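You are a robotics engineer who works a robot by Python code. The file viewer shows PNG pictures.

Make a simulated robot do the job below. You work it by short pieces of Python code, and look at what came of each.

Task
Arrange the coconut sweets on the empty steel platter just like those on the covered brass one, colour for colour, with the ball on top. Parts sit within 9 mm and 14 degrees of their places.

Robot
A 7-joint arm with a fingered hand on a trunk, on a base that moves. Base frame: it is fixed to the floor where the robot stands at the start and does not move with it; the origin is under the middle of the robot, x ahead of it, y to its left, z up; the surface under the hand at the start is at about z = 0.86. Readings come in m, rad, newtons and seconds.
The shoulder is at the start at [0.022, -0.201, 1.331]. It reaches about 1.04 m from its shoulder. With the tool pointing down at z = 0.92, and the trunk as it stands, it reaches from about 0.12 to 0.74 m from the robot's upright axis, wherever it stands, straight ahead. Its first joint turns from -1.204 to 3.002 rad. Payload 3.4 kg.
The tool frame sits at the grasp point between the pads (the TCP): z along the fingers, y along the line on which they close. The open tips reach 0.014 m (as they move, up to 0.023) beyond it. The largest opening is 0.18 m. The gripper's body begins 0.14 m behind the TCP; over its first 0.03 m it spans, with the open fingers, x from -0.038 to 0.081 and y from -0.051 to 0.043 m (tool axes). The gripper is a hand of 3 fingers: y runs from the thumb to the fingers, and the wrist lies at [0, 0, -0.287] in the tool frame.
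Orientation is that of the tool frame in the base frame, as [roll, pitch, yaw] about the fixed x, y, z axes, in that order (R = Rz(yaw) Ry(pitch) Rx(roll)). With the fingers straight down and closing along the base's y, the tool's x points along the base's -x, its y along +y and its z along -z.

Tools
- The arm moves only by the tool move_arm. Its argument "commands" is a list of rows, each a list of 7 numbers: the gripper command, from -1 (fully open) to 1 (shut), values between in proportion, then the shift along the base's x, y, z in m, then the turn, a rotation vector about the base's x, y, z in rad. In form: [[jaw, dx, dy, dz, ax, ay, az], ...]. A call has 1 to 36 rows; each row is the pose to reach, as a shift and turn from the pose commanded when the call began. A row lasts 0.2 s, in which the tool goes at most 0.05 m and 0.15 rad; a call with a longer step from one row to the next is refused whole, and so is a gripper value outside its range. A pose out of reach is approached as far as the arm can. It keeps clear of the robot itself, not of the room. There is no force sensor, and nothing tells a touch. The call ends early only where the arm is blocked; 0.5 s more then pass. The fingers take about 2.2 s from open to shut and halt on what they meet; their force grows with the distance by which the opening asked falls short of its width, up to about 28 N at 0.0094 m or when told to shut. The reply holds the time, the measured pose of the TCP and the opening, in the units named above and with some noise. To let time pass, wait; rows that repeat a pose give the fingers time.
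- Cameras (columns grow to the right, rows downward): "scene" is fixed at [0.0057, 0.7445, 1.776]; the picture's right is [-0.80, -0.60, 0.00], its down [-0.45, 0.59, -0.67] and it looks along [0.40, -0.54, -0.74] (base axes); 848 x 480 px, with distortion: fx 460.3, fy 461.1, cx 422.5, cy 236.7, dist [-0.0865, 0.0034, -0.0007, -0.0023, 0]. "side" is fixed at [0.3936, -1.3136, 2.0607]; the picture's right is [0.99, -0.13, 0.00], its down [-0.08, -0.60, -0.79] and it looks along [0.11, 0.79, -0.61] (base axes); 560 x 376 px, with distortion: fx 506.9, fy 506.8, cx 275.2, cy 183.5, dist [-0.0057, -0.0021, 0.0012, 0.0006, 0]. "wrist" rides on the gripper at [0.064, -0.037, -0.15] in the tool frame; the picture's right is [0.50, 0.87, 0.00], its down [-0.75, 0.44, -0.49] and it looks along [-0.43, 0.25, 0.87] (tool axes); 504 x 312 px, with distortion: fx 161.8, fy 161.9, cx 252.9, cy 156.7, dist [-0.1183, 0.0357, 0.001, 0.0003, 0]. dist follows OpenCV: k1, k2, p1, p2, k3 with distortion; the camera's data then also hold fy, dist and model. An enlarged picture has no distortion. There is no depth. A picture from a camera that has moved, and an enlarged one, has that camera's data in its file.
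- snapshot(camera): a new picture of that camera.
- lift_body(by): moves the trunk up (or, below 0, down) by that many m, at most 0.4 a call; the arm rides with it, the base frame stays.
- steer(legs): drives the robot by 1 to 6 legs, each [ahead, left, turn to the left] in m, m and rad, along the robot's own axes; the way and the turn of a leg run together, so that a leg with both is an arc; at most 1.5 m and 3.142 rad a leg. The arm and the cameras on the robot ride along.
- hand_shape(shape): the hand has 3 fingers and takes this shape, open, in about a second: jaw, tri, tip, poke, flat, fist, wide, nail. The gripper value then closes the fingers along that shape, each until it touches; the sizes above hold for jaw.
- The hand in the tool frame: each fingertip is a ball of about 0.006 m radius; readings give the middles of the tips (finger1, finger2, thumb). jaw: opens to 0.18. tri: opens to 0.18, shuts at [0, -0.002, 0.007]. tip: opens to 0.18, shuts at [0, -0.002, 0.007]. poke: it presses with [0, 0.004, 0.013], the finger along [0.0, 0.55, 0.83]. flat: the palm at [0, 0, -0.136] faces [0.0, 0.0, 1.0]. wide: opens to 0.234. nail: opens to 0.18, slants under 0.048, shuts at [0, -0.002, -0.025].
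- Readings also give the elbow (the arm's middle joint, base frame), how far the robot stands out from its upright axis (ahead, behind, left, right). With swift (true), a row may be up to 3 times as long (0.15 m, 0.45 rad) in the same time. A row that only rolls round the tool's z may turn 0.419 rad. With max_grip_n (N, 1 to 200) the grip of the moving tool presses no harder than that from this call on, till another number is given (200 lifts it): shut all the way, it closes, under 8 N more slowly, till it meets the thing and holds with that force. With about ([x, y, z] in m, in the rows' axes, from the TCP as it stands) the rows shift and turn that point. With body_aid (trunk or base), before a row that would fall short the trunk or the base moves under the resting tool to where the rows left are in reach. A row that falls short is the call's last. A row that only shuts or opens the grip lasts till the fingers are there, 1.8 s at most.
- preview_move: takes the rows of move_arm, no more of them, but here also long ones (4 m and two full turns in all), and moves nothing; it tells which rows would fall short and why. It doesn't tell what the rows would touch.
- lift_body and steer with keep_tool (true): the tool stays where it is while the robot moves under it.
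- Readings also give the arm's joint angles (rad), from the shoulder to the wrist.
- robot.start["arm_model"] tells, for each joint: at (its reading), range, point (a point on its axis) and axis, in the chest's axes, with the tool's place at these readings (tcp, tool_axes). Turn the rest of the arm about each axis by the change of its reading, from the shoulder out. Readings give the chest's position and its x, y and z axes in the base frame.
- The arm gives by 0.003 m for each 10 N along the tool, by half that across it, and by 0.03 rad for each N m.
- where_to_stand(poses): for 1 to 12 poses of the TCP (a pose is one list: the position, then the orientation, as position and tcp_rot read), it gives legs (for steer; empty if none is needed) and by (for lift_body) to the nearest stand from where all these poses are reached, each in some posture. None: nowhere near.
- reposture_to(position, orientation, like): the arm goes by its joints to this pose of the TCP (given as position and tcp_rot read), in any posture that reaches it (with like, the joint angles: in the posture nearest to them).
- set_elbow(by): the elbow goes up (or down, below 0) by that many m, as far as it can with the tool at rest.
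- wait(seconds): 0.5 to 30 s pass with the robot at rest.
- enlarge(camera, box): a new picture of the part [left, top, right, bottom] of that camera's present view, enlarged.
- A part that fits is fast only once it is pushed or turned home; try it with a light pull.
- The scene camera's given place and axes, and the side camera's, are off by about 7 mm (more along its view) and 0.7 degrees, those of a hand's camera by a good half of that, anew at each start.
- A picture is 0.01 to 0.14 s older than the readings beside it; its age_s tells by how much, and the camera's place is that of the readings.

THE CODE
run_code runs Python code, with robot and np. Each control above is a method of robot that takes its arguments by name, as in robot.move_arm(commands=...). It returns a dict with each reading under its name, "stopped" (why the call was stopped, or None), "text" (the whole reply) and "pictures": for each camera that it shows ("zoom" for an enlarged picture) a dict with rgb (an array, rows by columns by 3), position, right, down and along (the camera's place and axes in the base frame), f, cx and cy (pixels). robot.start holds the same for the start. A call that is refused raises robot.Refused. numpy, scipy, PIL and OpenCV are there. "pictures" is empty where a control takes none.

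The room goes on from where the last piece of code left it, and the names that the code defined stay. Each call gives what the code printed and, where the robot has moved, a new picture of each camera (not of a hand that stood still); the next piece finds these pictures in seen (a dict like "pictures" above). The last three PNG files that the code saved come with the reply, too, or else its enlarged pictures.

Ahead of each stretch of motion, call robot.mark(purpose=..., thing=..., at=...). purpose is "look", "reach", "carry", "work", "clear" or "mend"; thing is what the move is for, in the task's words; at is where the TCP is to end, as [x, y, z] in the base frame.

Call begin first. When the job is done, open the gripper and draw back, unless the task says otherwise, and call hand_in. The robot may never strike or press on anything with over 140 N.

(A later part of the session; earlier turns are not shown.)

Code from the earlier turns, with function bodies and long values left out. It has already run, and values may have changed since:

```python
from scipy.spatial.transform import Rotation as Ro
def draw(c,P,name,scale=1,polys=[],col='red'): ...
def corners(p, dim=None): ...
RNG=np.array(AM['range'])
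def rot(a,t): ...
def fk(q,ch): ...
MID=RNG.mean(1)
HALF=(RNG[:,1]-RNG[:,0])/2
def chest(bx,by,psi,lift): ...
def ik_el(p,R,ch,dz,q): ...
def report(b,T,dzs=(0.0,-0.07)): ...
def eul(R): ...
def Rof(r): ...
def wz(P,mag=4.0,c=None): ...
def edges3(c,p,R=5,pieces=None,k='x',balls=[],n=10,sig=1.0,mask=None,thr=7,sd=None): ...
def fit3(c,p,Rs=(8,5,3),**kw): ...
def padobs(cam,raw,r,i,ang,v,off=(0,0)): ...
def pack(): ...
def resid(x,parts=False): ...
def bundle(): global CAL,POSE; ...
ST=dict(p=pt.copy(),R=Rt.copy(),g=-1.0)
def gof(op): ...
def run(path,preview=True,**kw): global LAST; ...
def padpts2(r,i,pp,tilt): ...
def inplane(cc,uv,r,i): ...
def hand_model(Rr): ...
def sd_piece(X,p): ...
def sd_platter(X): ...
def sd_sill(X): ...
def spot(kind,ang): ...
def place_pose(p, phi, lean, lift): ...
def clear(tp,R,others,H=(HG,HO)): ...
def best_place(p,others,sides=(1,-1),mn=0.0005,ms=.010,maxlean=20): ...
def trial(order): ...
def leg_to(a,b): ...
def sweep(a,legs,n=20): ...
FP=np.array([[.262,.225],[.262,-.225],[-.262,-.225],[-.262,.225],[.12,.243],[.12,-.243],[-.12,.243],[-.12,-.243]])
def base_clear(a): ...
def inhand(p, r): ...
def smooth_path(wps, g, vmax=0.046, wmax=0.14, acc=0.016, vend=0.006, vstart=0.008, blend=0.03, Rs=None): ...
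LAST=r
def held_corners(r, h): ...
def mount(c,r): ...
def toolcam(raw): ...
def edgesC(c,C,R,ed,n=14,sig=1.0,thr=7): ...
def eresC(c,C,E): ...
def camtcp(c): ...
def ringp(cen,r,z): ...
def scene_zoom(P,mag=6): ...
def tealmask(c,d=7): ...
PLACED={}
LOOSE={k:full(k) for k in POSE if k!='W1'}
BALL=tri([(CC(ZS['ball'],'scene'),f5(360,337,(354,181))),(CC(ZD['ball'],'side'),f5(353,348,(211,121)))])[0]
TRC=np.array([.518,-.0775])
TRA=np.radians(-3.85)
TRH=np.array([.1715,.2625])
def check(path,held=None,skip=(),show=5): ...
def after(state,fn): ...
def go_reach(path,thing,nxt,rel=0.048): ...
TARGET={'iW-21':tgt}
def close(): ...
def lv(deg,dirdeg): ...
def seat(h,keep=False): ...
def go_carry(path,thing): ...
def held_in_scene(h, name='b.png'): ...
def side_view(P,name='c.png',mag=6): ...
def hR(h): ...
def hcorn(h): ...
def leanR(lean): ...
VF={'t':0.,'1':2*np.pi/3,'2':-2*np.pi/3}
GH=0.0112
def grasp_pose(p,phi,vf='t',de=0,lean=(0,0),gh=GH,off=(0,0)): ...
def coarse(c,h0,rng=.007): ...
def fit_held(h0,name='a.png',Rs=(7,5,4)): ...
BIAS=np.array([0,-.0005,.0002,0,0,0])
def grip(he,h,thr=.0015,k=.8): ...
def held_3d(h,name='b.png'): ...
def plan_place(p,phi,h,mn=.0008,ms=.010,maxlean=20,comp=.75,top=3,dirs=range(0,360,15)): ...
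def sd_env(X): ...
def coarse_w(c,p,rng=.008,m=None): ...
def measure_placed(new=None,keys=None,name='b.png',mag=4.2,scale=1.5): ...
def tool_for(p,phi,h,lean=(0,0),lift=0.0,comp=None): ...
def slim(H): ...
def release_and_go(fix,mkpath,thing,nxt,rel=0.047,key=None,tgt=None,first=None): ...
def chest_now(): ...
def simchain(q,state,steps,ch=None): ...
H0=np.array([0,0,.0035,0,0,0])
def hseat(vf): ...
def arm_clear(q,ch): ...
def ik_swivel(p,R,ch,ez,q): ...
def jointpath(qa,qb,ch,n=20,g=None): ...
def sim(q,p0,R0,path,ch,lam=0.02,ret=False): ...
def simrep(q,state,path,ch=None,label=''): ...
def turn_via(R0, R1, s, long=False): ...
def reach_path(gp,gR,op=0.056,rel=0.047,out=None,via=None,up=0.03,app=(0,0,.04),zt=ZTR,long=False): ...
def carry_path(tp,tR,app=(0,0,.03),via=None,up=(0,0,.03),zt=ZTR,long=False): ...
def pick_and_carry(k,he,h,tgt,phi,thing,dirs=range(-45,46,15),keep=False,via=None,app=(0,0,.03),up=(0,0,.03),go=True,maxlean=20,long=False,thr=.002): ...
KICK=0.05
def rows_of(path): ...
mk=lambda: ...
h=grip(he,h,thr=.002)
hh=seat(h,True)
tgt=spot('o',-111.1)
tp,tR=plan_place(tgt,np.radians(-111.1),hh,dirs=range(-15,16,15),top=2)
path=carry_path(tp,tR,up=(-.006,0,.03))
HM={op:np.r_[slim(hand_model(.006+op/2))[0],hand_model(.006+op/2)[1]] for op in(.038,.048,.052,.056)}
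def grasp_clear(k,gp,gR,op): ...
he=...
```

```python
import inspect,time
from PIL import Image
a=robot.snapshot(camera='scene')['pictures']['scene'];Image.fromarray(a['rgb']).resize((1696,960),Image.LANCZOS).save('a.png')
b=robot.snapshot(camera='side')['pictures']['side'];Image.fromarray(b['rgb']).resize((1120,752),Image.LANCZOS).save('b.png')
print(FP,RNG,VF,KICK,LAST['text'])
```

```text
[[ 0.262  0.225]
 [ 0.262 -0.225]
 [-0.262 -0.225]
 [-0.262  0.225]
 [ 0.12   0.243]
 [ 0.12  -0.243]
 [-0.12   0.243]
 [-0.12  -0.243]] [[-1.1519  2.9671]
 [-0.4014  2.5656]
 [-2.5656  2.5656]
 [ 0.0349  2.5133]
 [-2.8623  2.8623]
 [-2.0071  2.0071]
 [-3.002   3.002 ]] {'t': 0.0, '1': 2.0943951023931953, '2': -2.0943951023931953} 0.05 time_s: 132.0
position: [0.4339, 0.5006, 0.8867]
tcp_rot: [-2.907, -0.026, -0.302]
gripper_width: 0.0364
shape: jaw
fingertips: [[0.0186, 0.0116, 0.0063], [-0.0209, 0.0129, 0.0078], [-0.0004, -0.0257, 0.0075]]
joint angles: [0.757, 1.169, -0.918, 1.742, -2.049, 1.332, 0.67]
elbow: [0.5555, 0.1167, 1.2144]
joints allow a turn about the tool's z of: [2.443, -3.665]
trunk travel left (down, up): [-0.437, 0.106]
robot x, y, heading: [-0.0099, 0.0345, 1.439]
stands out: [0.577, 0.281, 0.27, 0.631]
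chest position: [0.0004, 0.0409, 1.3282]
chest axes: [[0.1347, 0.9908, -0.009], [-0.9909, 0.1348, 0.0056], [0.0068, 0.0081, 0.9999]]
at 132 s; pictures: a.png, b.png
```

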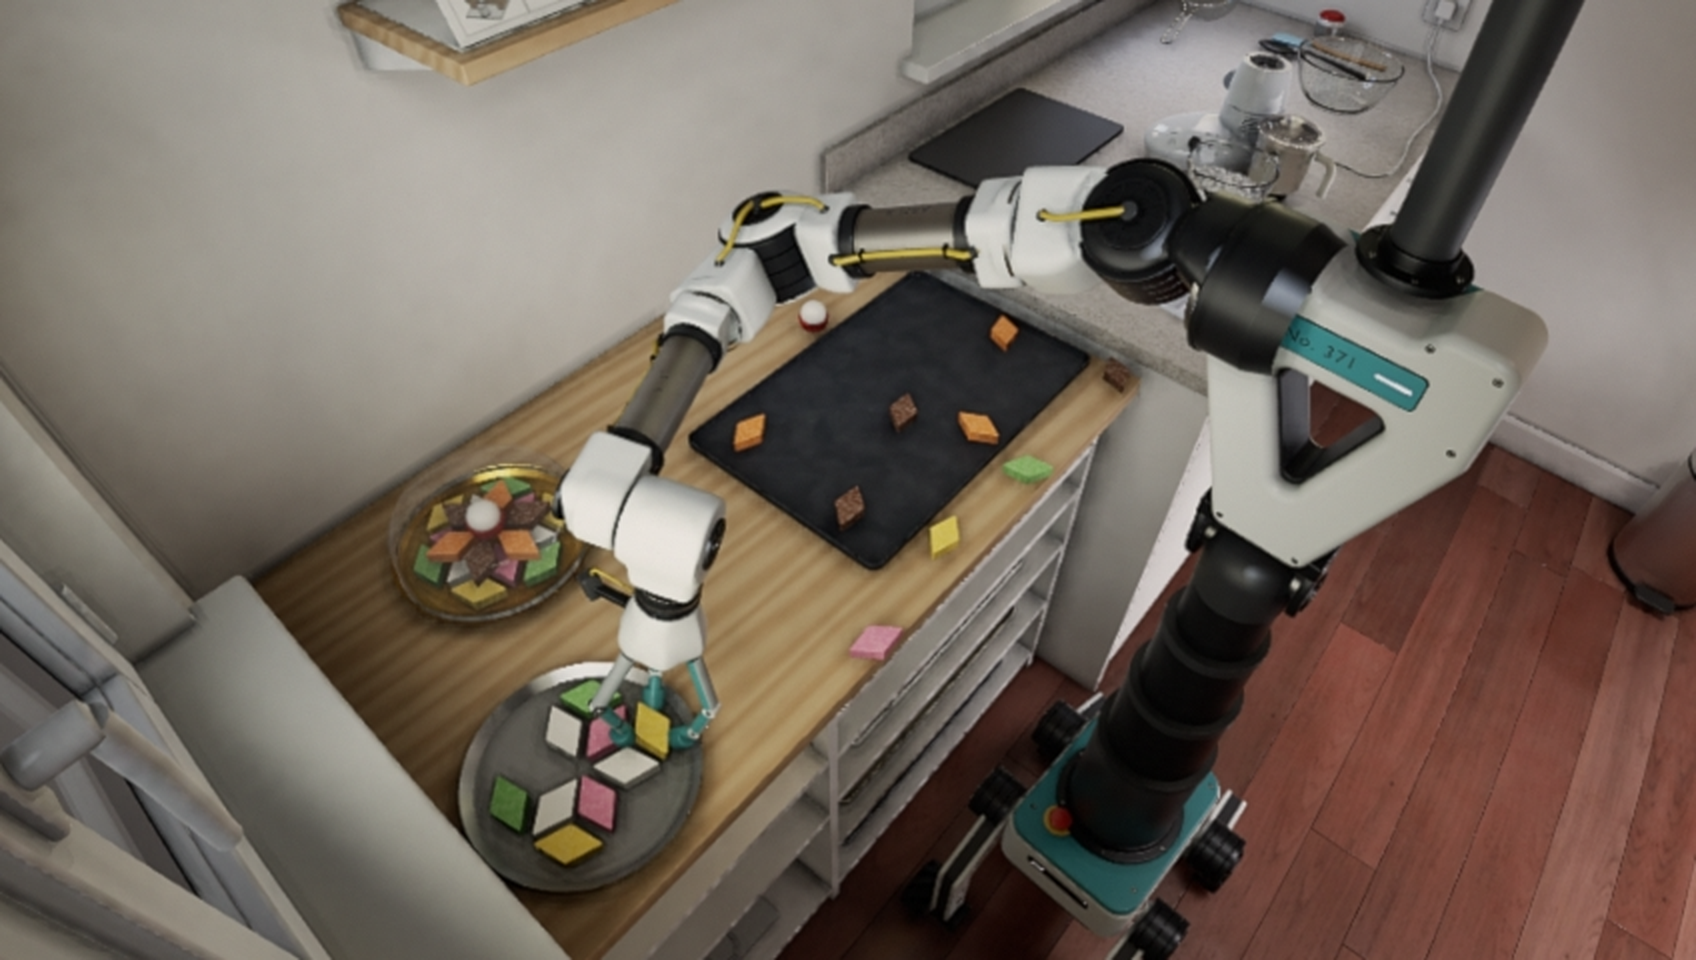

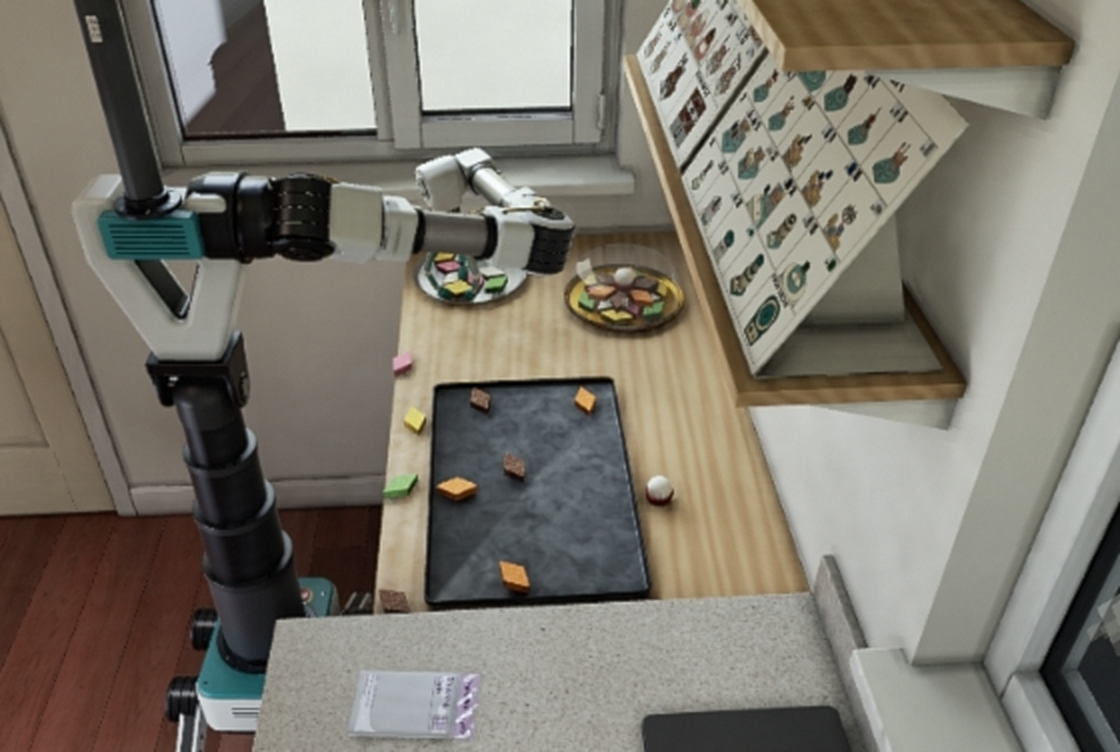

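```python
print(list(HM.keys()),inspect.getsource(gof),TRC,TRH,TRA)
import itertools
p=LOOSE['Y3'];res=[]
def gclear(k,gp,gR,op):
    out={}
    for o in(op,.038):
        if o not in HM: HM[o]=np.r_[hand_model(.006+.045*(1-gof(o)))]
        S=HM[o];d=sd_env(S[:,:3]@gR.T+gp)
        for kk,v in d.items():
            if (kk==k and o==.038): continue
            out[kk]=min(out.get(kk,1),(v-S[:,3]).min())
    return out
for vf in 't12':
  for sg in(1,-1):
    phi=p[3]+sg*np.pi/2
    best=[]
    for de in(-15,-9,0,9,15):
      for op in(.046,.05):
        for ox in(0,-.002,-.004):
          for la in(0,6,12):
            gp,gR,he=grasp_pose(p,phi,vf,de,lean=lv(la,180),off=(ox,0));o=gclear('Y3',gp,gR,op)
            best.append((min(o['tray'],o['Y3']+.001,o['floor']),de,op,ox,la,o['tray'],o['Y3'],o['floor']))
    best.sort(reverse=True)
    print(vf,sg,np.degrees(phi).round(0))
    for b in best[:4]: print('   ',b[1:5],(np.array(b[5:])*1e3).round(1))
c=scene_zoom(p[:3],6);draw(c,None,'a.png',1,polys=[corners(p)[:4]]);side_view(p[:3],'b.png')
```

```text
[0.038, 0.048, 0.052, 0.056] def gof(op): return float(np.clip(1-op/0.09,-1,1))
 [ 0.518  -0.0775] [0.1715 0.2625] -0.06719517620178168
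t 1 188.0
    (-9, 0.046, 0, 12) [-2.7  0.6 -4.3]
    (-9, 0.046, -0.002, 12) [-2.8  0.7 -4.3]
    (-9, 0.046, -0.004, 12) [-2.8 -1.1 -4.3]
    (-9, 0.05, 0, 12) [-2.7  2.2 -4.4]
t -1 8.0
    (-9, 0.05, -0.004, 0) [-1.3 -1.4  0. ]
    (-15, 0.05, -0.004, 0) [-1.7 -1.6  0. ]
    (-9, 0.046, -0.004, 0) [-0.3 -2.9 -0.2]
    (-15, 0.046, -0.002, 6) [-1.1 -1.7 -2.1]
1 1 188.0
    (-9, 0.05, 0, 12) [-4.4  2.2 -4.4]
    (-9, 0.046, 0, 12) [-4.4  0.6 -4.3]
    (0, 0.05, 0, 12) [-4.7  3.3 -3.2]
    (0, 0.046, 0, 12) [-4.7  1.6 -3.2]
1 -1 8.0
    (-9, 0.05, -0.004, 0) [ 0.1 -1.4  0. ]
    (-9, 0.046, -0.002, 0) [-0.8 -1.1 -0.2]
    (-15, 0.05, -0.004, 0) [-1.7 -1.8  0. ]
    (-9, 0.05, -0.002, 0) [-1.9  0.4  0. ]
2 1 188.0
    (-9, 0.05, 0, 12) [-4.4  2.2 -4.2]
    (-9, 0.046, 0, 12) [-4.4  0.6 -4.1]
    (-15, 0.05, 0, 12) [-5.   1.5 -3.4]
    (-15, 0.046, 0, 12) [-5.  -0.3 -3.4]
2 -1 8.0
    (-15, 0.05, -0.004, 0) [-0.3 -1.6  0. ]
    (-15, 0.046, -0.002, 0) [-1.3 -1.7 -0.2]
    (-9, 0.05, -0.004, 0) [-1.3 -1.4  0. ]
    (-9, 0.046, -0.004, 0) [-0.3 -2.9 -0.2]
at 132 s; pictures: a.png, b.png
```

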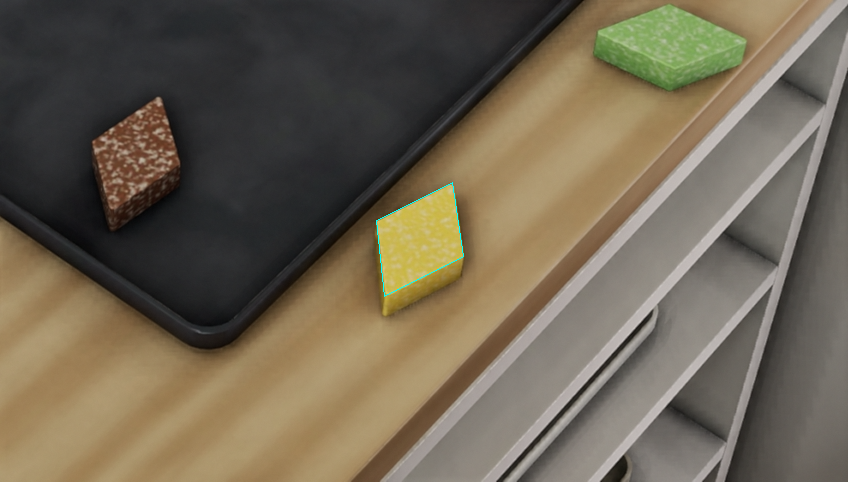

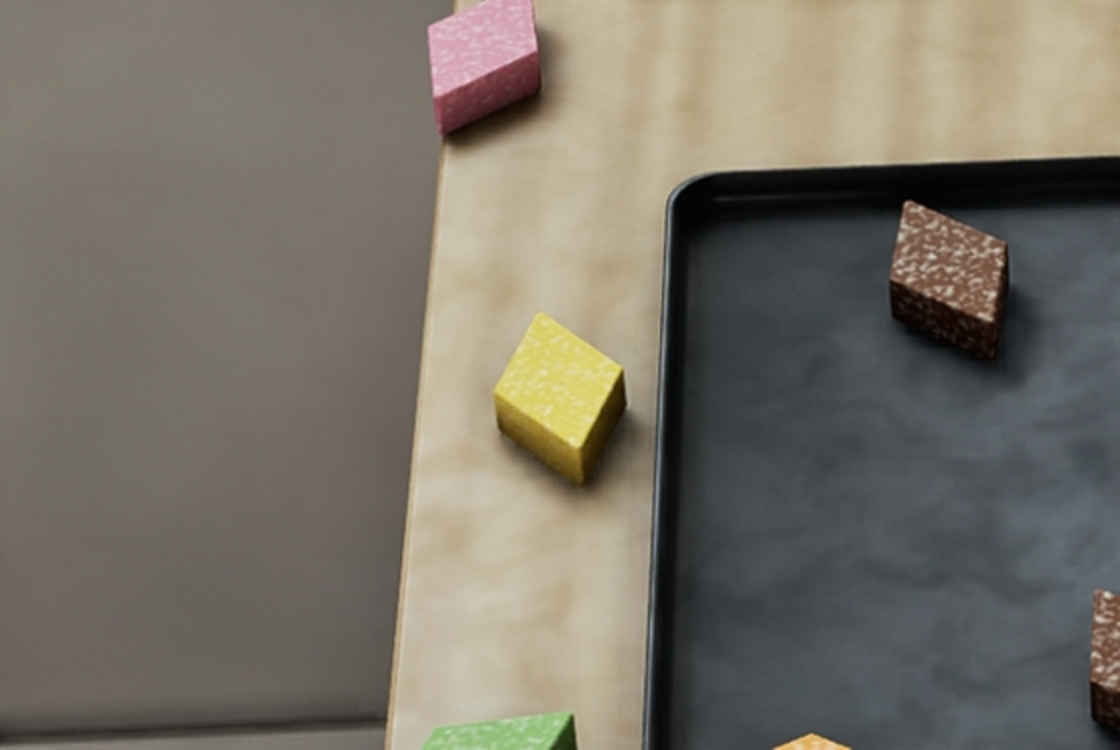

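```python
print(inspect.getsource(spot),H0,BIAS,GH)
PLACED0=dict(PLACED);PLACED['oY-111']=tgt.copy()
PL={}
seq=[('iP39','i',38.9,[(-51.1,range(45,136,15)),(128.9,range(-135,-44,15))]),
('oY9','o',8.9,[(8.9,range(-45,46,15))]),('oG-171','o',-171.1,[(-171.1,range(-45,46,15))]),
('uO69','u',68.9,[(-21.1,range(0,360,30)),(158.9,range(0,360,30))]),
('uB129','u',128.9,[(218.9,range(-60,61,15))]),('uB9','u',8.9,[(-81.1,range(-60,61,15))]),
('uO-171','u',-171.1,[(-81.1,range(-60,61,15))]),('uO-51','u',-51.1,[(-141.1,range(-60,61,15))]),
('uB-111','u',-111.1,[(-21.1,range(-135,-44,15)),(158.9,range(45,136,15))])]
t0=time.time()
for key,kind,ang,opts in seq:
    t=spot(kind,ang);PL[key]=[]
    for phi,dirs in opts:
        print(key,phi,end=' ')
        try:
            tp,tR=plan_place(t,np.radians(phi),H0,dirs=dirs,top=1);PL[key].append((phi,tp,tR));print('   wrist',(tp-.287*tR[:,2]).round(3))
        except Exception as e: print('none',e)
    PLACED[key]=t
for k in list(PLACED):
    if k not in PLACED0: PLACED.pop(k)
print(time.time()-t0,list(PLACED))
```

```text
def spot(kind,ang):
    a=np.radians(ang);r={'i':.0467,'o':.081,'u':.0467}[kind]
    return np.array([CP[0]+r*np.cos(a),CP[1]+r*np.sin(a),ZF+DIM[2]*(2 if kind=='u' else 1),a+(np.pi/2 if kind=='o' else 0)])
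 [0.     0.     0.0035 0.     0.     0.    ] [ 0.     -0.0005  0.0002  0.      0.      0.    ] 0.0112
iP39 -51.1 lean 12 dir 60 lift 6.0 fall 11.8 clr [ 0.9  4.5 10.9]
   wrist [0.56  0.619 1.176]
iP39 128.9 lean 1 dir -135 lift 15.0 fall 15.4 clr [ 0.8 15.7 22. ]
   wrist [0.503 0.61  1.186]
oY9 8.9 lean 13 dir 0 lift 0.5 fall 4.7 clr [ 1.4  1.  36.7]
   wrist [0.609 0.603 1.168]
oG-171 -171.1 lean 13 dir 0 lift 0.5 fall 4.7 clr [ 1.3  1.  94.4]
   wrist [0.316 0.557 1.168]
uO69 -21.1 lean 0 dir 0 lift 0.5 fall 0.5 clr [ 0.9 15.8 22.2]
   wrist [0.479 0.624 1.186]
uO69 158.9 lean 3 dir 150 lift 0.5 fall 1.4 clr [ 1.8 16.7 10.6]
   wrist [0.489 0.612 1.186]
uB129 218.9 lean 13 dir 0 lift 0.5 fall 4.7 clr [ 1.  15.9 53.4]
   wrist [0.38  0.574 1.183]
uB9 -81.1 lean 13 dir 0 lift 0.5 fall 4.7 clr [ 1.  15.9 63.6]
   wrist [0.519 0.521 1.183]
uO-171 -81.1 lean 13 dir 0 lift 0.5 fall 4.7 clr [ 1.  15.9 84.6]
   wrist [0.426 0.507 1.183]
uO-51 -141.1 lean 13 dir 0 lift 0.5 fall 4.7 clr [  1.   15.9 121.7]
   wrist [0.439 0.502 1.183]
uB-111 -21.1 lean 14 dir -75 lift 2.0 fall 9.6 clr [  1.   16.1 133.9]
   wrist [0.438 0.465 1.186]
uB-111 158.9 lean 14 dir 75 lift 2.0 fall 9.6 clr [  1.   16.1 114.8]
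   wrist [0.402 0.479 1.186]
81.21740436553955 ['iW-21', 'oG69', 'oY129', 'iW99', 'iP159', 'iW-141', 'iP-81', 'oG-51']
at 132 s; pictures: none, as the robot has not moved
```

```python
for psi in(10,20,35,50,65):
    for by in(.2,.25,.3,.35,.4):
        xs=np.arange(.1,-.2,-.005);ok=[x for x in xs if base_clear(np.array([x,by,np.radians(psi)]))>=.025]
        if not ok: continue
        bx=ok[0];sh=np.array([bx,by])+rot([0,0,1],np.radians(psi))[:2,:2]@[.022,-.201]
        D=lambda P:np.linalg.norm(np.array(P)-sh)
        print(psi,round(bx,3),by,'sh',sh.round(3),'o9 %.3f i39 %.3f ball %.3f O1 %.3f O3 %.3f| P3 %.3f Y3 %.3f G3 %.3f'%(D((.609,.603)),D((.56,.619)),D(BALL[:2]),D(LOOSE['O1'][:2]),D(LOOSE['O3'][:2]),D(LOOSE['P3'][:2]),D(LOOSE['Y3'][:2]),D(LOOSE['G3'][:2])))
q=np.array(LAST['joint angles']);p_,R_,pts,axs=fk(q,chest_now());print(pts.round(3),np.linalg.norm(pts[3]-pts[1]),np.linalg.norm(pts[5]-pts[3]))
print(np.linalg.norm(pts[5]-pts[1]))
for j4 in(.1,.3,.5,.7,1.0,2.3,2.5):
    qq=q.copy();qq[3]=j4;pp=fk(qq,chest_now())[2];print(j4,np.linalg.norm(pp[5]-pp[1]).round(3))
```

```text
10 -0.035 0.2 sh [0.022 0.006] o9 0.838 i39 0.816 ball 0.717 O1 0.535 O3 0.626| P3 0.391 Y3 0.320 G3 0.288
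10 -0.03 0.25 sh [0.027 0.056] o9 0.799 i39 0.776 ball 0.724 O1 0.561 O3 0.615| P3 0.355 Y3 0.305 G3 0.300
10 -0.03 0.3 sh [0.027 0.106] o9 0.766 i39 0.740 ball 0.740 O1 0.593 O3 0.613| P3 0.327 Y3 0.302 G3 0.324
10 -0.025 0.35 sh [0.032 0.156] o9 0.730 i39 0.703 ball 0.754 O1 0.624 O3 0.610| P3 0.300 Y3 0.303 G3 0.349
10 -0.02 0.4 sh [0.037 0.206] o9 0.697 i39 0.667 ball 0.770 O1 0.657 O3 0.611| P3 0.280 Y3 0.312 G3 0.380
20 -0.055 0.2 sh [0.034 0.019] o9 0.820 i39 0.798 ball 0.707 O1 0.532 O3 0.611| P3 0.373 Y3 0.304 G3 0.280
20 -0.055 0.25 sh [0.034 0.069] o9 0.785 i39 0.761 ball 0.721 O1 0.563 O3 0.606| P3 0.341 Y3 0.296 G3 0.299
20 -0.05 0.3 sh [0.039 0.119] o9 0.748 i39 0.722 ball 0.732 O1 0.592 O3 0.600| P3 0.310 Y3 0.290 G3 0.320
20 -0.05 0.35 sh [0.039 0.169] o9 0.716 i39 0.688 ball 0.752 O1 0.628 O3 0.603| P3 0.288 Y3 0.298 G3 0.352
20 -0.045 0.4 sh [0.044 0.219] o9 0.683 i39 0.653 ball 0.769 O1 0.662 O3 0.606| P3 0.270 Y3 0.309 G3 0.384
35 -0.07 0.2 sh [0.063 0.048] o9 0.778 i39 0.757 ball 0.687 O1 0.527 O3 0.579| P3 0.332 Y3 0.270 G3 0.264
35 -0.07 0.25 sh [0.063 0.098] o9 0.744 i39 0.720 ball 0.703 O1 0.561 O3 0.576| P3 0.301 Y3 0.265 G3 0.289
35 -0.065 0.3 sh [0.068 0.148] o9 0.707 i39 0.681 ball 0.717 O1 0.593 O3 0.573| P3 0.270 Y3 0.265 G3 0.317
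35 -0.06 0.35 sh [0.073 0.198] o9 0.672 i39 0.644 ball 0.734 O1 0.628 O3 0.573| P3 0.247 Y3 0.275 G3 0.349
50 -0.065 0.2 sh [0.103 0.088] o9 0.722 i39 0.701 ball 0.662 O1 0.525 O3 0.536| P3 0.276 Y3 0.226 G3 0.251
50 -0.06 0.25 sh [0.108 0.138] o9 0.684 i39 0.660 ball 0.676 O1 0.559 O3 0.532| P3 0.241 Y3 0.224 G3 0.281
50 -0.055 0.3 sh [0.113 0.188] o9 0.647 i39 0.621 ball 0.694 O1 0.595 O3 0.533| P3 0.213 Y3 0.234 G3 0.316
50 -0.055 0.35 sh [0.113 0.238] o9 0.616 i39 0.587 ball 0.719 O1 0.636 O3 0.543| P3 0.199 Y3 0.258 G3 0.358
65 -0.03 0.2 sh [0.161 0.135] o9 0.648 i39 0.627 ball 0.627 O1 0.524 O3 0.479| P3 0.201 Y3 0.172 G3 0.245
65 -0.03 0.25 sh [0.161 0.185] o9 0.612 i39 0.589 ball 0.651 O1 0.566 O3 0.484| P3 0.171 Y3 0.189 G3 0.288
65 -0.025 0.3 sh [0.166 0.235] o9 0.576 i39 0.550 ball 0.673 O1 0.606 O3 0.490| P3 0.147 Y3 0.213 G3 0.330
65 -0.02 0.35 sh [0.171 0.285] o9 0.541 i39 0.512 ball 0.699 O1 0.647 O3 0.501| P3 0.138 Y3 0.245 G3 0.375
65 -0.02 0.4 sh [0.171 0.335] o9 0.513 i39 0.481 ball 0.730 O1 0.692 O3 0.521| P3 0.152 Y3 0.286 G3 0.422
[[0.12  0.042 1.329]
 [0.195 0.032 1.329]
 [0.304 0.048 1.296]
 [0.554 0.117 1.215]
 [0.544 0.234 1.197]
 [0.401 0.437 1.169]
 [0.406 0.449 1.115]] 0.3862012878648063 0.35760929412125025
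0.48192783457243904
0.1 0.742
0.3 0.735
0.5 0.721
0.7 0.699
1.0 0.654
2.3 0.309
2.5 0.241
at 132 s; pictures: none, as the robot has not moved
```

```python
def gopts(k):
    p=LOOSE[k];o={'P3':[(1,0),(-1,0)],'Y3':[(-1,-9)],'G3':[(1,0)],'O1':[(-1,-5)],'O2':[(-1,-9),(1,9)],'O3':[(1,0),(-1,0)],'B1':[(-1,-9)],'B2':[(1,0),(-1,0)],'B3':[(1,0),(-1,-9)]}[k]
    return [(sg,de,*grasp_pose(p,p[3]+sg*np.pi/2,'t',de)[:2]) for sg,de in o]
def cost_of(q,state,path,ch):
    tr=sim(q,state[0],state[1],path,ch,ret=True);m=(HALF-abs(tr[:,:7]-MID)).min(0);ac=np.min([arm_clear(t[:7],ch) for t in tr[::3]],0)
    j6=abs(tr[:,5]).min();dq=abs(np.diff(np.r_[[q],tr[:,:7]],axis=0)).max()
    c=len(path)+300*np.maximum(0,.15-m).sum()+200*max(0,.4-j6)+3000*np.maximum(0,.04-ac).sum()+100*max(0,dq-.3)+1e4*max(0,tr[:,10].max()-.002)
    return c,tr[-1,:7],(m.min().round(2),int(m.argmin())+1,round(j6,2),ac.min().round(3),round(dq,2),len(path))
def beam(q,state,ch,jobs,W=2):
    B=[(0,q,state,[])]
    for k,key in jobs:
        for stage in(0,1):
            N=[]
            for c,q,st,log in B:
                opts=gopts(k) if stage==0 else [(phi,0,tp,tR) for phi,tp,tR in PL[key]]
                for a,b,tp,tR in opts:
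                    yd=abs((np.arctan2(tR[1,1],tR[0,1])-np.arctan2(st[1][1,1],st[1][0,1])+np.pi)%(2*np.pi)-np.pi)
                    for lg in((False,True) if yd>2.0 else (False,)):
                        path=after(st,(lambda:reach_path(tp,tR,long=lg)) if stage==0 else (lambda:carry_path(tp,tR,long=lg)))
                        cc,q1,info=cost_of(q,st,path,ch);N.append((c+cc,q1,path[-1],log+[(k if stage==0 else key,a,b,lg,round(cc),info,q1.round(2))]))
            N.sort(key=lambda n:n[0]);B=N[:W]
    return B[0]
q=np.array(LAST['joint angles']);chB=chest_now();st=(ST['p'],ST['R'],ST['g'])
lift=after(st,lambda:smooth_path([(ST['p']+[0,0,.06],ST['R'])],gof(.056)));q1=sim(q,st[0],st[1],lift,chB)
jobs=[('P3','iP39'),('Y3','oY9'),('G3','oG-171')]
t0=time.time()
for a in[(-.05,.38,20),(-.065,.32,35),(-.065,.30,42),(-.06,.28,50)]:
    ch=chest(a[0],a[1],np.radians(a[2]),0);pp,RR,_,_=fk(q1,ch)
    b=beam(q1,(pp,RR,gof(.056)),ch,jobs);print(a,round(b[0]),pp.round(3),round(time.time()-t0))
    for l in b[3]: print('   ',l)
```

```text
(-0.05, 0.38, 20) 9271 [0.561 0.21  0.952] 2
    ('P3', 1, 0, False, 14, (np.float64(0.22), 4, np.float64(1.45), np.float64(0.186), np.float64(0.19), 14), array([ 0.6 ,  1.16, -0.97,  2.25, -2.04,  1.54,  1.83]))
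    ('iP39', 128.9, 0, False, 15, (np.float64(0.15), 6, np.float64(1.55), np.float64(0.058), np.float64(0.17), 15), array([ 1.07,  0.18, -1.02,  1.11, -2.2 ,  1.71,  1.99]))
    ('Y3', -1, -9, True, 35, (np.float64(0.21), 6, np.float64(1.06), np.float64(0.058), np.float64(0.18), 35), array([ 0.82,  1.7 , -1.38,  2.16, -1.82,  1.06, -2.25]))
    ('oY9', 8.9, 0, False, 18, (np.float64(0.28), 6, np.float64(1.07), np.float64(0.049), np.float64(0.24), 18), array([ 1.26,  0.07, -1.28,  0.52, -1.83,  1.62, -2.52]))
    ('G3', 1, 0, False, 4657, (np.float64(-0.19), 4, np.float64(1.37), np.float64(0.049), np.float64(0.55), 22), array([ 1.56,  1.12, -1.96,  2.7 , -1.91,  1.51, -2.96]))
    ('oG-171', -171.1, 0, False, 4532, (np.float64(-0.19), 4, np.float64(1.31), np.float64(0.107), np.float64(0.19), 20), array([ 1.79, -0.3 , -1.83,  2.3 , -1.83,  1.48, -2.97]))
(-0.065, 0.32, 35) 6657 [0.569 0.314 0.952] 5
    ('P3', 1, 0, False, 16, (np.float64(0.18), 4, np.float64(1.44), np.float64(0.176), np.float64(0.17), 16), array([ 0.55,  1.29, -0.97,  2.3 , -2.02,  1.44,  2.05]))
    ('iP39', 128.9, 0, False, 15, (np.float64(0.19), 4, np.float64(1.45), np.float64(0.06), np.float64(0.17), 15), array([ 1.07,  0.37, -0.98,  1.1 , -2.15,  1.68,  2.07]))
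    ('Y3', -1, -9, True, 35, (np.float64(0.19), 4, np.float64(0.9), np.float64(0.06), np.float64(0.18), 35), array([ 0.71,  1.86, -1.42,  2.26, -1.86,  0.9 , -2.  ]))
    ('oY9', 8.9, 0, False, 18, (np.float64(0.22), 4, np.float64(0.91), np.float64(0.051), np.float64(0.24), 18), array([ 1.24,  0.28, -1.18,  0.57, -1.85,  1.62, -2.44]))
    ('G3', 1, 0, False, 3173, (np.float64(0.02), 7, np.float64(1.11), np.float64(0.051), np.float64(0.74), 22), array([ 1.3 ,  1.18, -2.52,  2.47, -2.71,  1.12, -2.98]))
    ('oG-171', -171.1, 0, False, 3400, (np.float64(0.02), 7, np.float64(0.67), np.float64(0.16), np.float64(0.31), 20), array([ 2.07, -0.35, -2.53,  2.18, -2.2 ,  0.68, -2.98]))
(-0.065, 0.3, 42) 6112 [0.565 0.371 0.952] 7
    ('P3', -1, 0, False, 27, (np.float64(0.14), 4, np.float64(1.35), np.float64(0.177), np.float64(0.13), 23), array([ 0.62,  1.39, -1.09,  2.33, -2.01,  1.35, -0.97]))
    ('iP39', -51.1, 0, False, 15, (np.float64(0.15), 4, np.float64(1.35), np.float64(0.044), np.float64(0.21), 15), array([ 1.13,  0.43, -1.04,  0.87, -1.92,  1.68, -1.17]))
    ('Y3', -1, -9, False, 18, (np.float64(0.15), 4, np.float64(0.77), np.float64(0.044), np.float64(0.2), 18), array([ 0.57,  1.95, -1.41,  2.3 , -1.9 ,  0.77, -1.87]))
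    ('oY9', 8.9, 0, False, 18, (np.float64(0.17), 4, np.float64(0.77), np.float64(0.052), np.float64(0.22), 18), array([ 1.17,  0.41, -1.05,  0.67, -1.91,  1.65, -2.38]))
    ('G3', 1, 0, False, 3016, (np.float64(0.04), 7, np.float64(1.04), np.float64(0.052), np.float64(1.26), 22), array([ 1.19,  1.38, -2.5 ,  2.46, -2.82,  1.05, -2.96]))
    ('oG-171', -171.1, 0, False, 3018, (np.float64(0.03), 7, np.float64(0.73), np.float64(0.144), np.float64(0.24), 20), array([ 1.93, -0.35, -2.52,  2.11, -2.11,  0.79, -2.98]))
(-0.06, 0.28, 50) 5923 [0.554 0.438 0.952] 10
    ('P3', 1, 0, False, 37, (np.float64(0.08), 4, np.float64(1.27), np.float64(0.189), np.float64(0.18), 17), array([ 0.5 ,  1.49, -1.03,  2.38, -2.03,  1.27,  2.3 ]))
    ('iP39', 128.9, 0, False, 30, (np.float64(0.1), 4, np.float64(1.27), np.float64(0.064), np.float64(0.16), 15), array([ 1.02,  0.63, -0.96,  1.22, -2.06,  1.65,  2.2 ]))
    ('Y3', -1, -9, True, 54, (np.float64(0.09), 4, np.float64(0.68), np.float64(0.064), np.float64(0.18), 35), array([ 0.6 ,  2.04, -1.55,  2.36, -1.98,  0.68, -1.73]))
    ('oY9', 8.9, 0, False, 30, (np.float64(0.11), 4, np.float64(0.68), np.float64(0.055), np.float64(0.21), 18), array([ 1.12,  0.58, -1.03,  0.8 , -1.86,  1.65, -2.29]))
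    ('G3', 1, 0, False, 1292, (np.float64(0.03), 7, np.float64(0.01), np.float64(0.054), np.float64(0.76), 22), array([-0.2 ,  2.2 , -1.27,  2.33, -2.81,  0.15, -2.98]))
    ('oG-171', -171.1, 0, False, 4479, (np.float64(-0.4), 5, np.float64(0.1), np.float64(0.189), np.float64(0.34), 20), array([-0.76,  2.54, -0.31,  2.21, -3.26,  0.19, -2.96]))
at 132 s; pictures: none, as the robot has not moved
```

```python
for k in['G3','O1','O2','B1','B3','P3']:
    p=LOOSE[k]
    for sg in(1,-1):
        o=[]
        for de in(-9,-5,0,5,9):
            for op in(.052,):
                gp,gR,he=grasp_pose(p,p[3]+sg*np.pi/2,'t',de);c=grasp_clear(k,gp,gR,op);kk=min((x for x in c if x!=k),key=c.get);o.append('%d:%s %.1f/%.1f'%(de,kk,c[kk]*1e3,c[k]*1e3))
        print(k,sg,np.degrees(p[3]+sg*np.pi/2).round(0),o)
```

```text
G3 1 122.0 ['-9:tray 9.1/3.7', '-5:tray 13.1/4.2', '0:tray 11.8/4.6', '5:tray 10.7/4.2', '9:tray 10.1/3.7']
G3 -1 -58.0 ['-9:tray -2.9/3.7', '-5:tray -4.1/4.2', '0:tray -4.1/4.6', '5:tray -4.1/4.2', '9:tray -5.0/3.7']
O1 1 215.0 ['-9:tray -4.1/3.7', '-5:tray -4.6/4.2', '0:tray -5.9/4.6', '5:tray -6.6/4.2', '9:tray -6.1/3.7']
O1 -1 35.0 ['-9:tray 6.8/3.7', '-5:tray 6.3/4.2', '0:tray 5.2/4.6', '5:tray 4.4/4.2', '9:tray 3.9/3.7']
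O2 1 264.0 ['-9:tray -6.6/3.7', '-5:tray -4.4/4.2', '0:tray -3.5/4.6', '5:tray 0.4/4.2', '9:tray 2.8/3.7']
O2 -1 84.0 ['-9:tray 4.7/3.7', '-5:tray 1.7/4.2', '0:tray -1.9/4.6', '5:tray -4.1/4.2', '9:tray -6.0/3.7']
B1 1 223.0 ['-9:counter -11.6/3.7', '-5:counter -11.6/4.2', '0:counter -11.6/4.6', '5:counter -11.6/4.2', '9:counter -11.6/3.7']
B1 -1 43.0 ['-9:counter 2.9/3.7', '-5:counter 1.7/4.2', '0:tray -0.8/4.6', '5:tray -2.8/4.2', '9:tray -3.8/3.7']
B3 1 198.0 ['-9:tray 7.7/3.7', '-5:tray 11.2/4.2', '0:tray 15.6/4.6', '5:tray 20.4/4.2', '9:tray 24.6/3.7']
B3 -1 18.0 ['-9:tray 5.6/3.7', '-5:tray 3.5/4.2', '0:tray 1.3/4.6', '5:tray 0.1/4.2', '9:tray -1.4/3.7']
P3 1 152.0 ['-9:tray 52.9/3.7', '-5:tray 53.4/4.2', '0:tray 54.2/4.6', '5:tray 55.2/4.2', '9:tray 56.2/3.7']
P3 -1 -28.0 ['-9:tray 64.3/3.7', '-5:tray 61.6/4.2', '0:tray 58.6/4.6', '5:tray 55.9/4.2', '9:tray 54.3/3.7']
at 132 s; pictures: none, as the robot has not moved
```

```python
src=inspect.getsource(beam).replace('yd>2.0','yd>1.3');exec(src)
def showb(b):
    for l in b[3]: print('   ',l[:5],[float(x) for x in l[5]],l[6])
up1=[('O1','uO69'),('B1','uB129'),('B2','uB9'),('O2','uO-171'),('O3','uO-51'),('B3','uB-111')]
t0=time.time()
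for a in[(-.05,.38,20),(-.06,.35,28),(-.065,.32,35),(-.065,.30,42)]:
    ch=chest(a[0],a[1],np.radians(a[2]),0);pp,RR,_,_=fk(q1,ch)
    b=beam(q1,(pp,RR,gof(.056)),ch,jobs+up1,W=3);print(a,round(b[0]),pp.round(3),round(time.time()-t0));showb(b)
```

```text
1.65 -1.29]
    ('Y3', -1, -9, False, 18) [0.26, 6.0, 1.06, 0.041, 0.2, 18.0] [ 0.83  1.7  -1.38  2.16 -1.82  1.06 -2.25]
    ('oY9', 8.9, 0, False, 18) [0.28, 6.0, 1.07, 0.049, 0.24, 18.0] [ 1.27  0.07 -1.28  0.52 -1.82  1.61 -2.52]
    ('G3', 1, 0, True, 37) [0.28, 6.0, 0.73, 0.049, 0.21, 37.0] [ 0.72  2.   -1.55  1.97 -1.53  0.73  1.31]
    ('oG-171', -171.1, 0, False, 20) [0.15, 4.0, 0.74, 0.128, 0.17, 20.0] [ 1.03  0.37 -1.3   1.77 -2.29  1.69  1.46]
    ('O1', -1, -5, False, 26) [0.18, 6.0, 1.03, 0.128, 0.17, 26.0] [ 0.6   1.65 -1.36  0.9  -0.99  1.05  2.06]
    ('uO69', 158.9, 0, False, 26) [0.3, 6.0, 1.06, 0.059, 0.15, 26.0] [ 1.14  0.22 -1.18  1.14 -2.03  1.61  1.54]
    ('B1', -1, -9, False, 27) [0.28, 6.0, 0.79, 0.059, 0.15, 27.0] [ 0.91  2.   -1.93  1.31 -0.87  0.79  1.86]
    ('uB129', 218.9, 0, True, 29) [0.25, 4.0, 0.78, 0.113, 0.14, 29.0] [ 1.11  0.35 -1.29  1.58 -2.17  1.52  0.81]
    ('B2', 1, 0, False, 21) [0.42, 6.0, 1.11, 0.113, 0.11, 21.0] [ 0.82  1.61 -1.28  1.49 -1.5   1.11 -0.17]
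    ('uB9', -81.1, 0, False, 20) [0.55, 6.0, 1.13, 0.146, 0.1, 20.0] [ 1.14  0.44 -1.25  1.27 -1.85  1.39 -0.62]
    ('O2', 1, 9, False, 21) [0.54, 6.0, 0.93, 0.146, 0.11, 21.0] [ 0.86  1.84 -1.5   1.7  -1.45  0.93 -1.45]
    ('uO-171', -81.1, 0, False, 21) [0.47, 4.0, 0.94, 0.174, 0.11, 21.0] [ 1.08  0.52 -1.27  1.61 -1.91  1.41 -0.37]
    ('O3', 1, 0, False, 19) [0.47, 6.0, 1.42, 0.142, 0.1, 19.0] [ 1.    1.08 -1.09  1.12 -1.79  1.42  0.28]
    ('uO-51', -141.1, 0, False, 16) [0.48, 6.0, 1.43, 0.137, 0.1, 16.0] [ 1.09  0.53 -1.24  1.6  -2.12  1.46  0.65]
    ('B3', 1, 0, False, 15) [0.46, 6.0, 1.27, 0.177, 0.1, 15.0] [ 0.85  1.43 -1.19  1.85 -1.77  1.27  0.46]
    ('uB-111', 158.9, 0, False, 15) [0.47, 6.0, 1.28, 0.204, 0.18, 15.0] [ 1.01  0.58 -1.17  1.75 -2.13  1.49  1.76]
(-0.06, 0.35, 28) 401 [0.568 0.267 0.952] 37
    ('P3', 1, 0, False, 15) [0.2, 4.0, 1.45, 0.178, 0.18, 15.0] [ 0.57  1.23 -0.97  2.27 -2.03  1.48  1.94]
    ('iP39', -51.1, 0, False, 26) [0.21, 4.0, 1.49, 0.042, 0.17, 26.0] [ 1.21  0.23 -1.21  0.79 -1.86  1.64 -1.25]
    ('Y3', -1, -9, False, 18) [0.25, 4.0, 0.98, 0.042, 0.21, 18.0] [ 0.77  1.79 -1.41  2.21 -1.84  0.98 -2.13]
    ('oY9', 8.9, 0, False, 18) [0.26, 4.0, 0.98, 0.05, 0.24, 18.0] [ 1.25  0.18 -1.23  0.54 -1.83  1.62 -2.48]
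    ('G3', 1, 0, True, 37) [0.28, 6.0, 0.63, 0.05, 0.21, 37.0] [ 0.72  2.1  -1.67  2.03 -1.53  0.63  1.39]
    ('oG-171', -171.1, 0, False, 31) [0.11, 4.0, 0.64, 0.125, 0.18, 20.0] [ 1.02  0.45 -1.25  1.76 -2.28  1.7   1.5 ]
    ('O1', -1, -5, False, 26) [0.18, 6.0, 0.9, 0.125, 0.16, 26.0] [ 0.76  1.8  -1.72  1.04 -0.81  0.92  2.05]
    ('uO69', 158.9, 0, False, 26) [0.32, 6.0, 0.93, 0.06, 0.14, 26.0] [ 1.14  0.31 -1.16  1.14 -2.01  1.59  1.58]
    ('B1', -1, -9, False, 27) [0.3, 2.0, 0.74, 0.06, 0.16, 27.0] [ 1.05  2.15 -2.09  1.39 -0.92  0.76  1.9 ]
    ('uB129', 218.9, 0, True, 29) [0.21, 4.0, 0.71, 0.112, 0.14, 29.0] [ 1.12  0.44 -1.28  1.57 -2.16  1.5   0.86]
    ('B2', 1, 0, False, 21) [0.44, 6.0, 1.0, 0.112, 0.11, 21.0] [ 0.83  1.75 -1.41  1.57 -1.42  1.   -0.12]
    ('uB9', -81.1, 0, False, 20) [0.58, 6.0, 1.01, 0.147, 0.11, 20.0] [ 1.14  0.54 -1.24  1.28 -1.83  1.36 -0.57]
    ('O2', 1, 9, False, 21) [0.53, 4.0, 0.84, 0.147, 0.12, 21.0] [ 0.89  1.97 -1.63  1.77 -1.42  0.84 -1.4 ]
    ('uO-171', -81.1, 0, False, 21) [0.42, 4.0, 0.85, 0.176, 0.12, 21.0] [ 1.08  0.61 -1.26  1.61 -1.9   1.38 -0.32]
    ('O3', 1, 0, False, 19) [0.53, 6.0, 1.36, 0.141, 0.1, 19.0] [ 0.94  1.23 -1.12  1.19 -1.7   1.36  0.35]
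    ('uO-51', -141.1, 0, False, 16) [0.51, 6.0, 1.37, 0.135, 0.1, 16.0] [ 1.1   0.63 -1.24  1.6  -2.1   1.45  0.71]
    ('B3', 1, 0, False, 15) [0.49, 6.0, 1.18, 0.179, 0.11, 15.0] [ 0.83  1.55 -1.25  1.9  -1.73  1.18  0.55]
    ('uB-111', 158.9, 0, False, 15) [0.5, 6.0, 1.19, 0.206, 0.18, 15.0] [ 1.02  0.68 -1.18  1.76 -2.1   1.45  1.83]
(-0.065, 0.32, 35) 415 [0.569 0.314 0.952] 56
    ('P3', 1, 0, False, 16) [0.18, 4.0, 1.44, 0.176, 0.17, 16.0] [ 0.55  1.29 -0.97  2.3  -2.02  1.44  2.05]
    ('iP39', -51.1, 0, False, 26) [0.19, 4.0, 1.45, 0.043, 0.18, 26.0] [ 1.2   0.32 -1.17  0.79 -1.86  1.64 -1.22]
    ('Y3', -1, -9, False, 18) [0.2, 4.0, 0.9, 0.043, 0.21, 18.0] [ 0.73  1.86 -1.44  2.26 -1.86  0.9  -2.01]
    ('oY9', 8.9, 0, False, 18) [0.22, 4.0, 0.91, 0.051, 0.24, 18.0] [ 1.24  0.28 -1.19  0.56 -1.83  1.62 -2.44]
    ('G3', 1, 0, True, 37) [0.28, 6.0, 0.54, 0.051, 0.21, 37.0] [ 0.72  2.17 -1.77  2.09 -1.57  0.54  1.48]
    ('oG-171', -171.1, 0, False, 42) [0.08, 4.0, 0.55, 0.122, 0.19, 20.0] [ 1.02  0.51 -1.23  1.74 -2.27  1.69  1.55]
    ('O1', -1, -5, False, 26) [0.19, 6.0, 0.82, 0.122, 0.15, 26.0] [ 0.93  1.94 -1.95  1.15 -0.8   0.85  2.08]
    ('uO69', 158.9, 0, False, 26) [0.34, 6.0, 0.86, 0.061, 0.13, 26.0] [ 1.14  0.4  -1.15  1.13 -1.99  1.58  1.62]
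    ('B1', -1, -9, False, 27) [0.17, 2.0, 0.69, 0.062, 0.16, 27.0] [ 1.13  2.31 -2.17  1.46 -0.99  0.74  1.96]
    ('uB129', 218.9, 0, True, 31) [0.14, 2.0, 0.67, 0.108, 0.15, 29.0] [ 1.13  0.51 -1.28  1.56 -2.14  1.49  0.91]
    ('B2', 1, 0, False, 21) [0.45, 6.0, 0.91, 0.108, 0.12, 21.0] [ 0.87  1.87 -1.54  1.64 -1.38  0.91 -0.07]
    ('uB9', -81.1, 0, False, 20) [0.61, 6.0, 0.92, 0.149, 0.11, 20.0] [ 1.14  0.63 -1.24  1.29 -1.81  1.33 -0.52]
    ('O2', 1, 9, False, 21) [0.42, 2.0, 0.78, 0.149, 0.12, 21.0] [ 0.94  2.07 -1.75  1.84 -1.42  0.78 -1.34]
    ('uO-171', -81.1, 0, False, 21) [0.38, 4.0, 0.79, 0.177, 0.12, 21.0] [ 1.09  0.69 -1.26  1.61 -1.88  1.35 -0.26]
    ('O3', 1, 0, False, 19) [0.59, 6.0, 1.28, 0.139, 0.09, 19.0] [ 0.91  1.37 -1.18  1.26 -1.61  1.28  0.42]
    ('uO-51', -141.1, 0, False, 16) [0.53, 6.0, 1.29, 0.134, 0.09, 16.0] [ 1.11  0.71 -1.24  1.6  -2.08  1.43  0.77]
    ('B3', 1, 0, False, 15) [0.51, 4.0, 1.1, 0.18, 0.11, 15.0] [ 0.84  1.65 -1.32  1.95 -1.71  1.1   0.63]
    ('uB-111', 158.9, 0, False, 15) [0.49, 4.0, 1.11, 0.206, 0.18, 15.0] [ 1.04  0.76 -1.2   1.76 -2.08  1.42  1.9 ]
(-0.065, 0.3, 42) 512 [0.565 0.371 0.952] 77
    ('P3', 1, 0, False, 20) [0.14, 4.0, 1.36, 0.177, 0.18, 16.0] [ 0.52  1.38 -0.99  2.33 -2.02  1.36  2.17]
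    ('iP39', -51.1, 0, False, 26) [0.15, 4.0, 1.37, 0.044, 0.18, 26.0] [ 1.17  0.44 -1.13  0.86 -1.85  1.64 -1.16]
    ('Y3', -1, -9, False, 18) [0.15, 4.0, 0.81, 0.044, 0.2, 18.0] [ 0.69  1.95 -1.49  2.3  -1.9   0.81 -1.9 ]
    ('oY9', 8.9, 0, False, 18) [0.17, 4.0, 0.81, 0.052, 0.22, 18.0] [ 1.2   0.42 -1.14  0.67 -1.83  1.62 -2.37]
    ('G3', 1, 0, True, 37) [0.2, 2.0, 0.45, 0.052, 0.21, 37.0] [ 0.73  2.25 -1.91  2.13 -1.58  0.45  1.52]
    ('oG-171', -171.1, 0, False, 56) [0.03, 4.0, 0.46, 0.118, 0.19, 20.0] [ 1.01  0.6  -1.21  1.76 -2.25  1.69  1.61]
    ('O1', -1, -5, False, 26) [0.2, 6.0, 0.75, 0.118, 0.16, 26.0] [ 1.1   2.08 -2.11  1.21 -0.84  0.84  2.11]
    ('uO69', 158.9, 0, False, 26) [0.37, 2.0, 0.84, 0.063, 0.14, 26.0] [ 1.13  0.51 -1.14  1.18 -1.96  1.56  1.68]
    ('B1', -1, -9, False, 63) [0.03, 2.0, 0.64, 0.063, 0.16, 27.0] [ 1.2   2.46 -2.24  1.49 -1.03  0.75  1.97]
    ('uB129', 218.9, 0, True, 75) [0.03, 2.0, 0.52, 0.107, 0.16, 29.0] [ 1.06  0.6  -1.17  1.6  -2.18  1.53  0.94]
    ('B2', 1, 0, False, 21) [0.41, 6.0, 0.78, 0.107, 0.13, 21.0] [ 0.81  1.99 -1.63  1.7  -1.3   0.78 -0.07]
    ('uB9', -81.1, 0, False, 20) [0.52, 2.0, 0.79, 0.15, 0.11, 20.0] [ 1.07  0.74 -1.14  1.35 -1.84  1.35 -0.47]
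    ('O2', 1, 9, False, 21) [0.3, 2.0, 0.67, 0.15, 0.13, 21.0] [ 0.9   2.18 -1.85  1.88 -1.37  0.67 -1.34]
    ('uO-171', -81.1, 0, False, 21) [0.31, 2.0, 0.68, 0.177, 0.14, 21.0] [ 1.01  0.78 -1.15  1.65 -1.91  1.37 -0.22]
    ('O3', 1, 0, False, 19) [0.58, 6.0, 1.18, 0.138, 0.09, 19.0] [ 0.75  1.52 -1.13  1.34 -1.51  1.18  0.46]
    ('uO-51', -141.1, 0, False, 16) [0.5, 6.0, 1.19, 0.133, 0.1, 16.0] [ 1.02  0.8  -1.13  1.65 -2.11  1.46  0.81]
    ('B3', 1, 0, False, 15) [0.46, 4.0, 0.98, 0.181, 0.12, 15.0] [ 0.71  1.77 -1.29  2.   -1.67  0.98  0.7 ]
    ('uB-111', 158.9, 0, False, 15) [0.43, 4.0, 0.99, 0.204, 0.18, 15.0] [ 0.95  0.84 -1.09  1.8  -2.11  1.45  1.94]
at 132 s; pictures: none, as the robot has not moved
```

```python
a0=np.array(LAST['robot x, y, heading']);A=np.array([-.060,.36,np.radians(29)])
for mid in[None,(-.05,.17,66),(-.065,.2,62),(-.075,.2,58)]:
    legs=[leg_to(a0,A)] if mid is None else [leg_to(a0,np.array([mid[0],mid[1],np.radians(mid[2])])),leg_to(np.array([mid[0],mid[1],np.radians(mid[2])]),A)]
    S=sweep(a0,legs);bc=[base_clear(s) for s in S];P=[fk(q1,chest(*s,0)) for s in S];ac=np.min([arm_clear(q1,chest(*s,0)) for s in S],0)
    print(mid,np.round(legs,3).tolist(),'base %.3f@%d'%(min(bc),np.argmin(bc)),'end',S[-1].round(3),'arm',ac.round(3),end=' ')
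    pth=[(x[0],x[1],gof(.056)) for x in P];after(pth[0],lambda:check(pth[1:],show=4))
print(base_clear(a0))
```

```text
None [[0.25, 0.233, -0.933]] base 0.029@19 end [-0.06   0.36   0.506] arm [0.166 0.312 0.231] rows 19 clear: platter 51.8@4, dome 60.6@14, iW-141 62.5@0, oG-51 64.1@0
(-0.05, 0.17, 66) [[0.12, 0.076, -0.287], [0.136, 0.138, -0.646]] base 0.029@39 end [-0.06   0.36   0.506] arm [0.163 0.308 0.224] rows 39 clear: iP-81 50.7@19, dome 50.9@31, platter 51.8@23, oG-51 52.8@21
(-0.065, 0.2, 62) [[0.142, 0.104, -0.357], [0.119, 0.11, -0.576]] base 0.029@39 end [-0.06   0.36   0.506] arm [0.164 0.309 0.224] rows 39 clear: iP-81 50.5@18, platter 51.8@22, dome 52.0@31, oG-51 52.6@20
(-0.075, 0.2, 58) [[0.135, 0.118, -0.427], [0.122, 0.107, -0.506]] base 0.029@39 end [-0.06   0.36   0.506] arm [0.164 0.309 0.226] rows 39 clear: platter 51.8@17, dome 57.5@30, iW-141 60.5@0, iP-81 62.0@0
0.04925830043712073
at 132 s; pictures: none, as the robot has not moved
```

```python
p=ST['p'].copy();R=ST['R'].copy();PLACED['oY-111']=tgt.copy();TARGET['oY-111']=tgt.copy()
up=after((p,R,gof(.047)),lambda:smooth_path([(p+[0,0,.06],R)],gof(.056),vstart=.006,vend=.012))
up=[(a,b,gof(.047) if a[2]<p[2]+.018 else g) for a,b,g in up]
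after((p,R,gof(.047)),lambda:check(up))
path=[(p,R,gof(.040)),(p,R,gof(.047))]+up
robot.mark(purpose='clear',thing='yellow sweet',at=[float(v) for v in path[-1][0]]);r=run(path)
leg=leg_to(np.array(r['robot x, y, heading']),A);pe=fk(np.array(r['joint angles']),chest(*A,0))[0]
robot.mark(purpose='reach',thing='pink sweet',at=[float(v) for v in pe]);r=robot.steer(legs=[leg]);print(r['text'])
ST.update(p=np.array(r['position']),R=Rof(r));LAST=r
c=measure_placed('oY-111')
```

```text
rows 4 clear: platter 1.2@0, oY-111 3.0@0, iW-141 3.9@0, iP-81 3.9@0, floor 5.2@0
t 134.2 stop None poserr mm [-2.4 -0.2 -0.3] rot [-0.002  0.004 -0.001] w 0.0548 q [0.833, 1.197, -0.871, 1.787, -1.977, 1.447, 0.661] el [0.557, 0.1172, 1.2338]
time_s: 137.1
position: [0.5816, 0.2868, 0.9488]
tcp_rot: [-2.914, -0.016, -1.219]
gripper_width: 0.0548
shape: jaw
fingertips: [[0.0303, 0.0164, 0.0081], [-0.0283, 0.0183, 0.0075], [0.0002, -0.0336, 0.007]]
joint angles: [0.831, 1.201, -0.869, 1.784, -1.974, 1.443, 0.658]
elbow: [0.3484, -0.0442, 1.2355]
trunk travel left (down, up): [-0.435, 0.108]
robot x, y, heading: [-0.0564, 0.354, 0.511]
stands out: [0.581, 0.28, 0.268, 0.637]
chest position: [-0.0491, 0.3535, 1.3292]
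chest axes: [[0.8694, 0.4941, -0.0088], [-0.4941, 0.8694, 0.0053], [0.0103, -0.0002, 0.9999]]
iW-21 (0.1,-0.1) -0.3° n59 e0.26
oG69 (-0.4,-3.7) -0.3° n42 e0.12
oY129 (0.9,0.2) -0.8° n41 e0.23
iW99 (-4.7,-1.2) -2.2° n46 e0.14
iP159 (2.1,-0.4) 2.1° n57 e0.21
iW-141 (-0.2,-0.5) 1.6° n60 e0.25
iP-81 (0.6,1.1) 0.4° n50 e0.23
oG-51 (0.9,0.6) -0.4° n60 e0.23
oY-111 (-0.4,1.6) 2.6° n50 e0.24
at 137 s; pictures: scene, wrist, side, b.png
```

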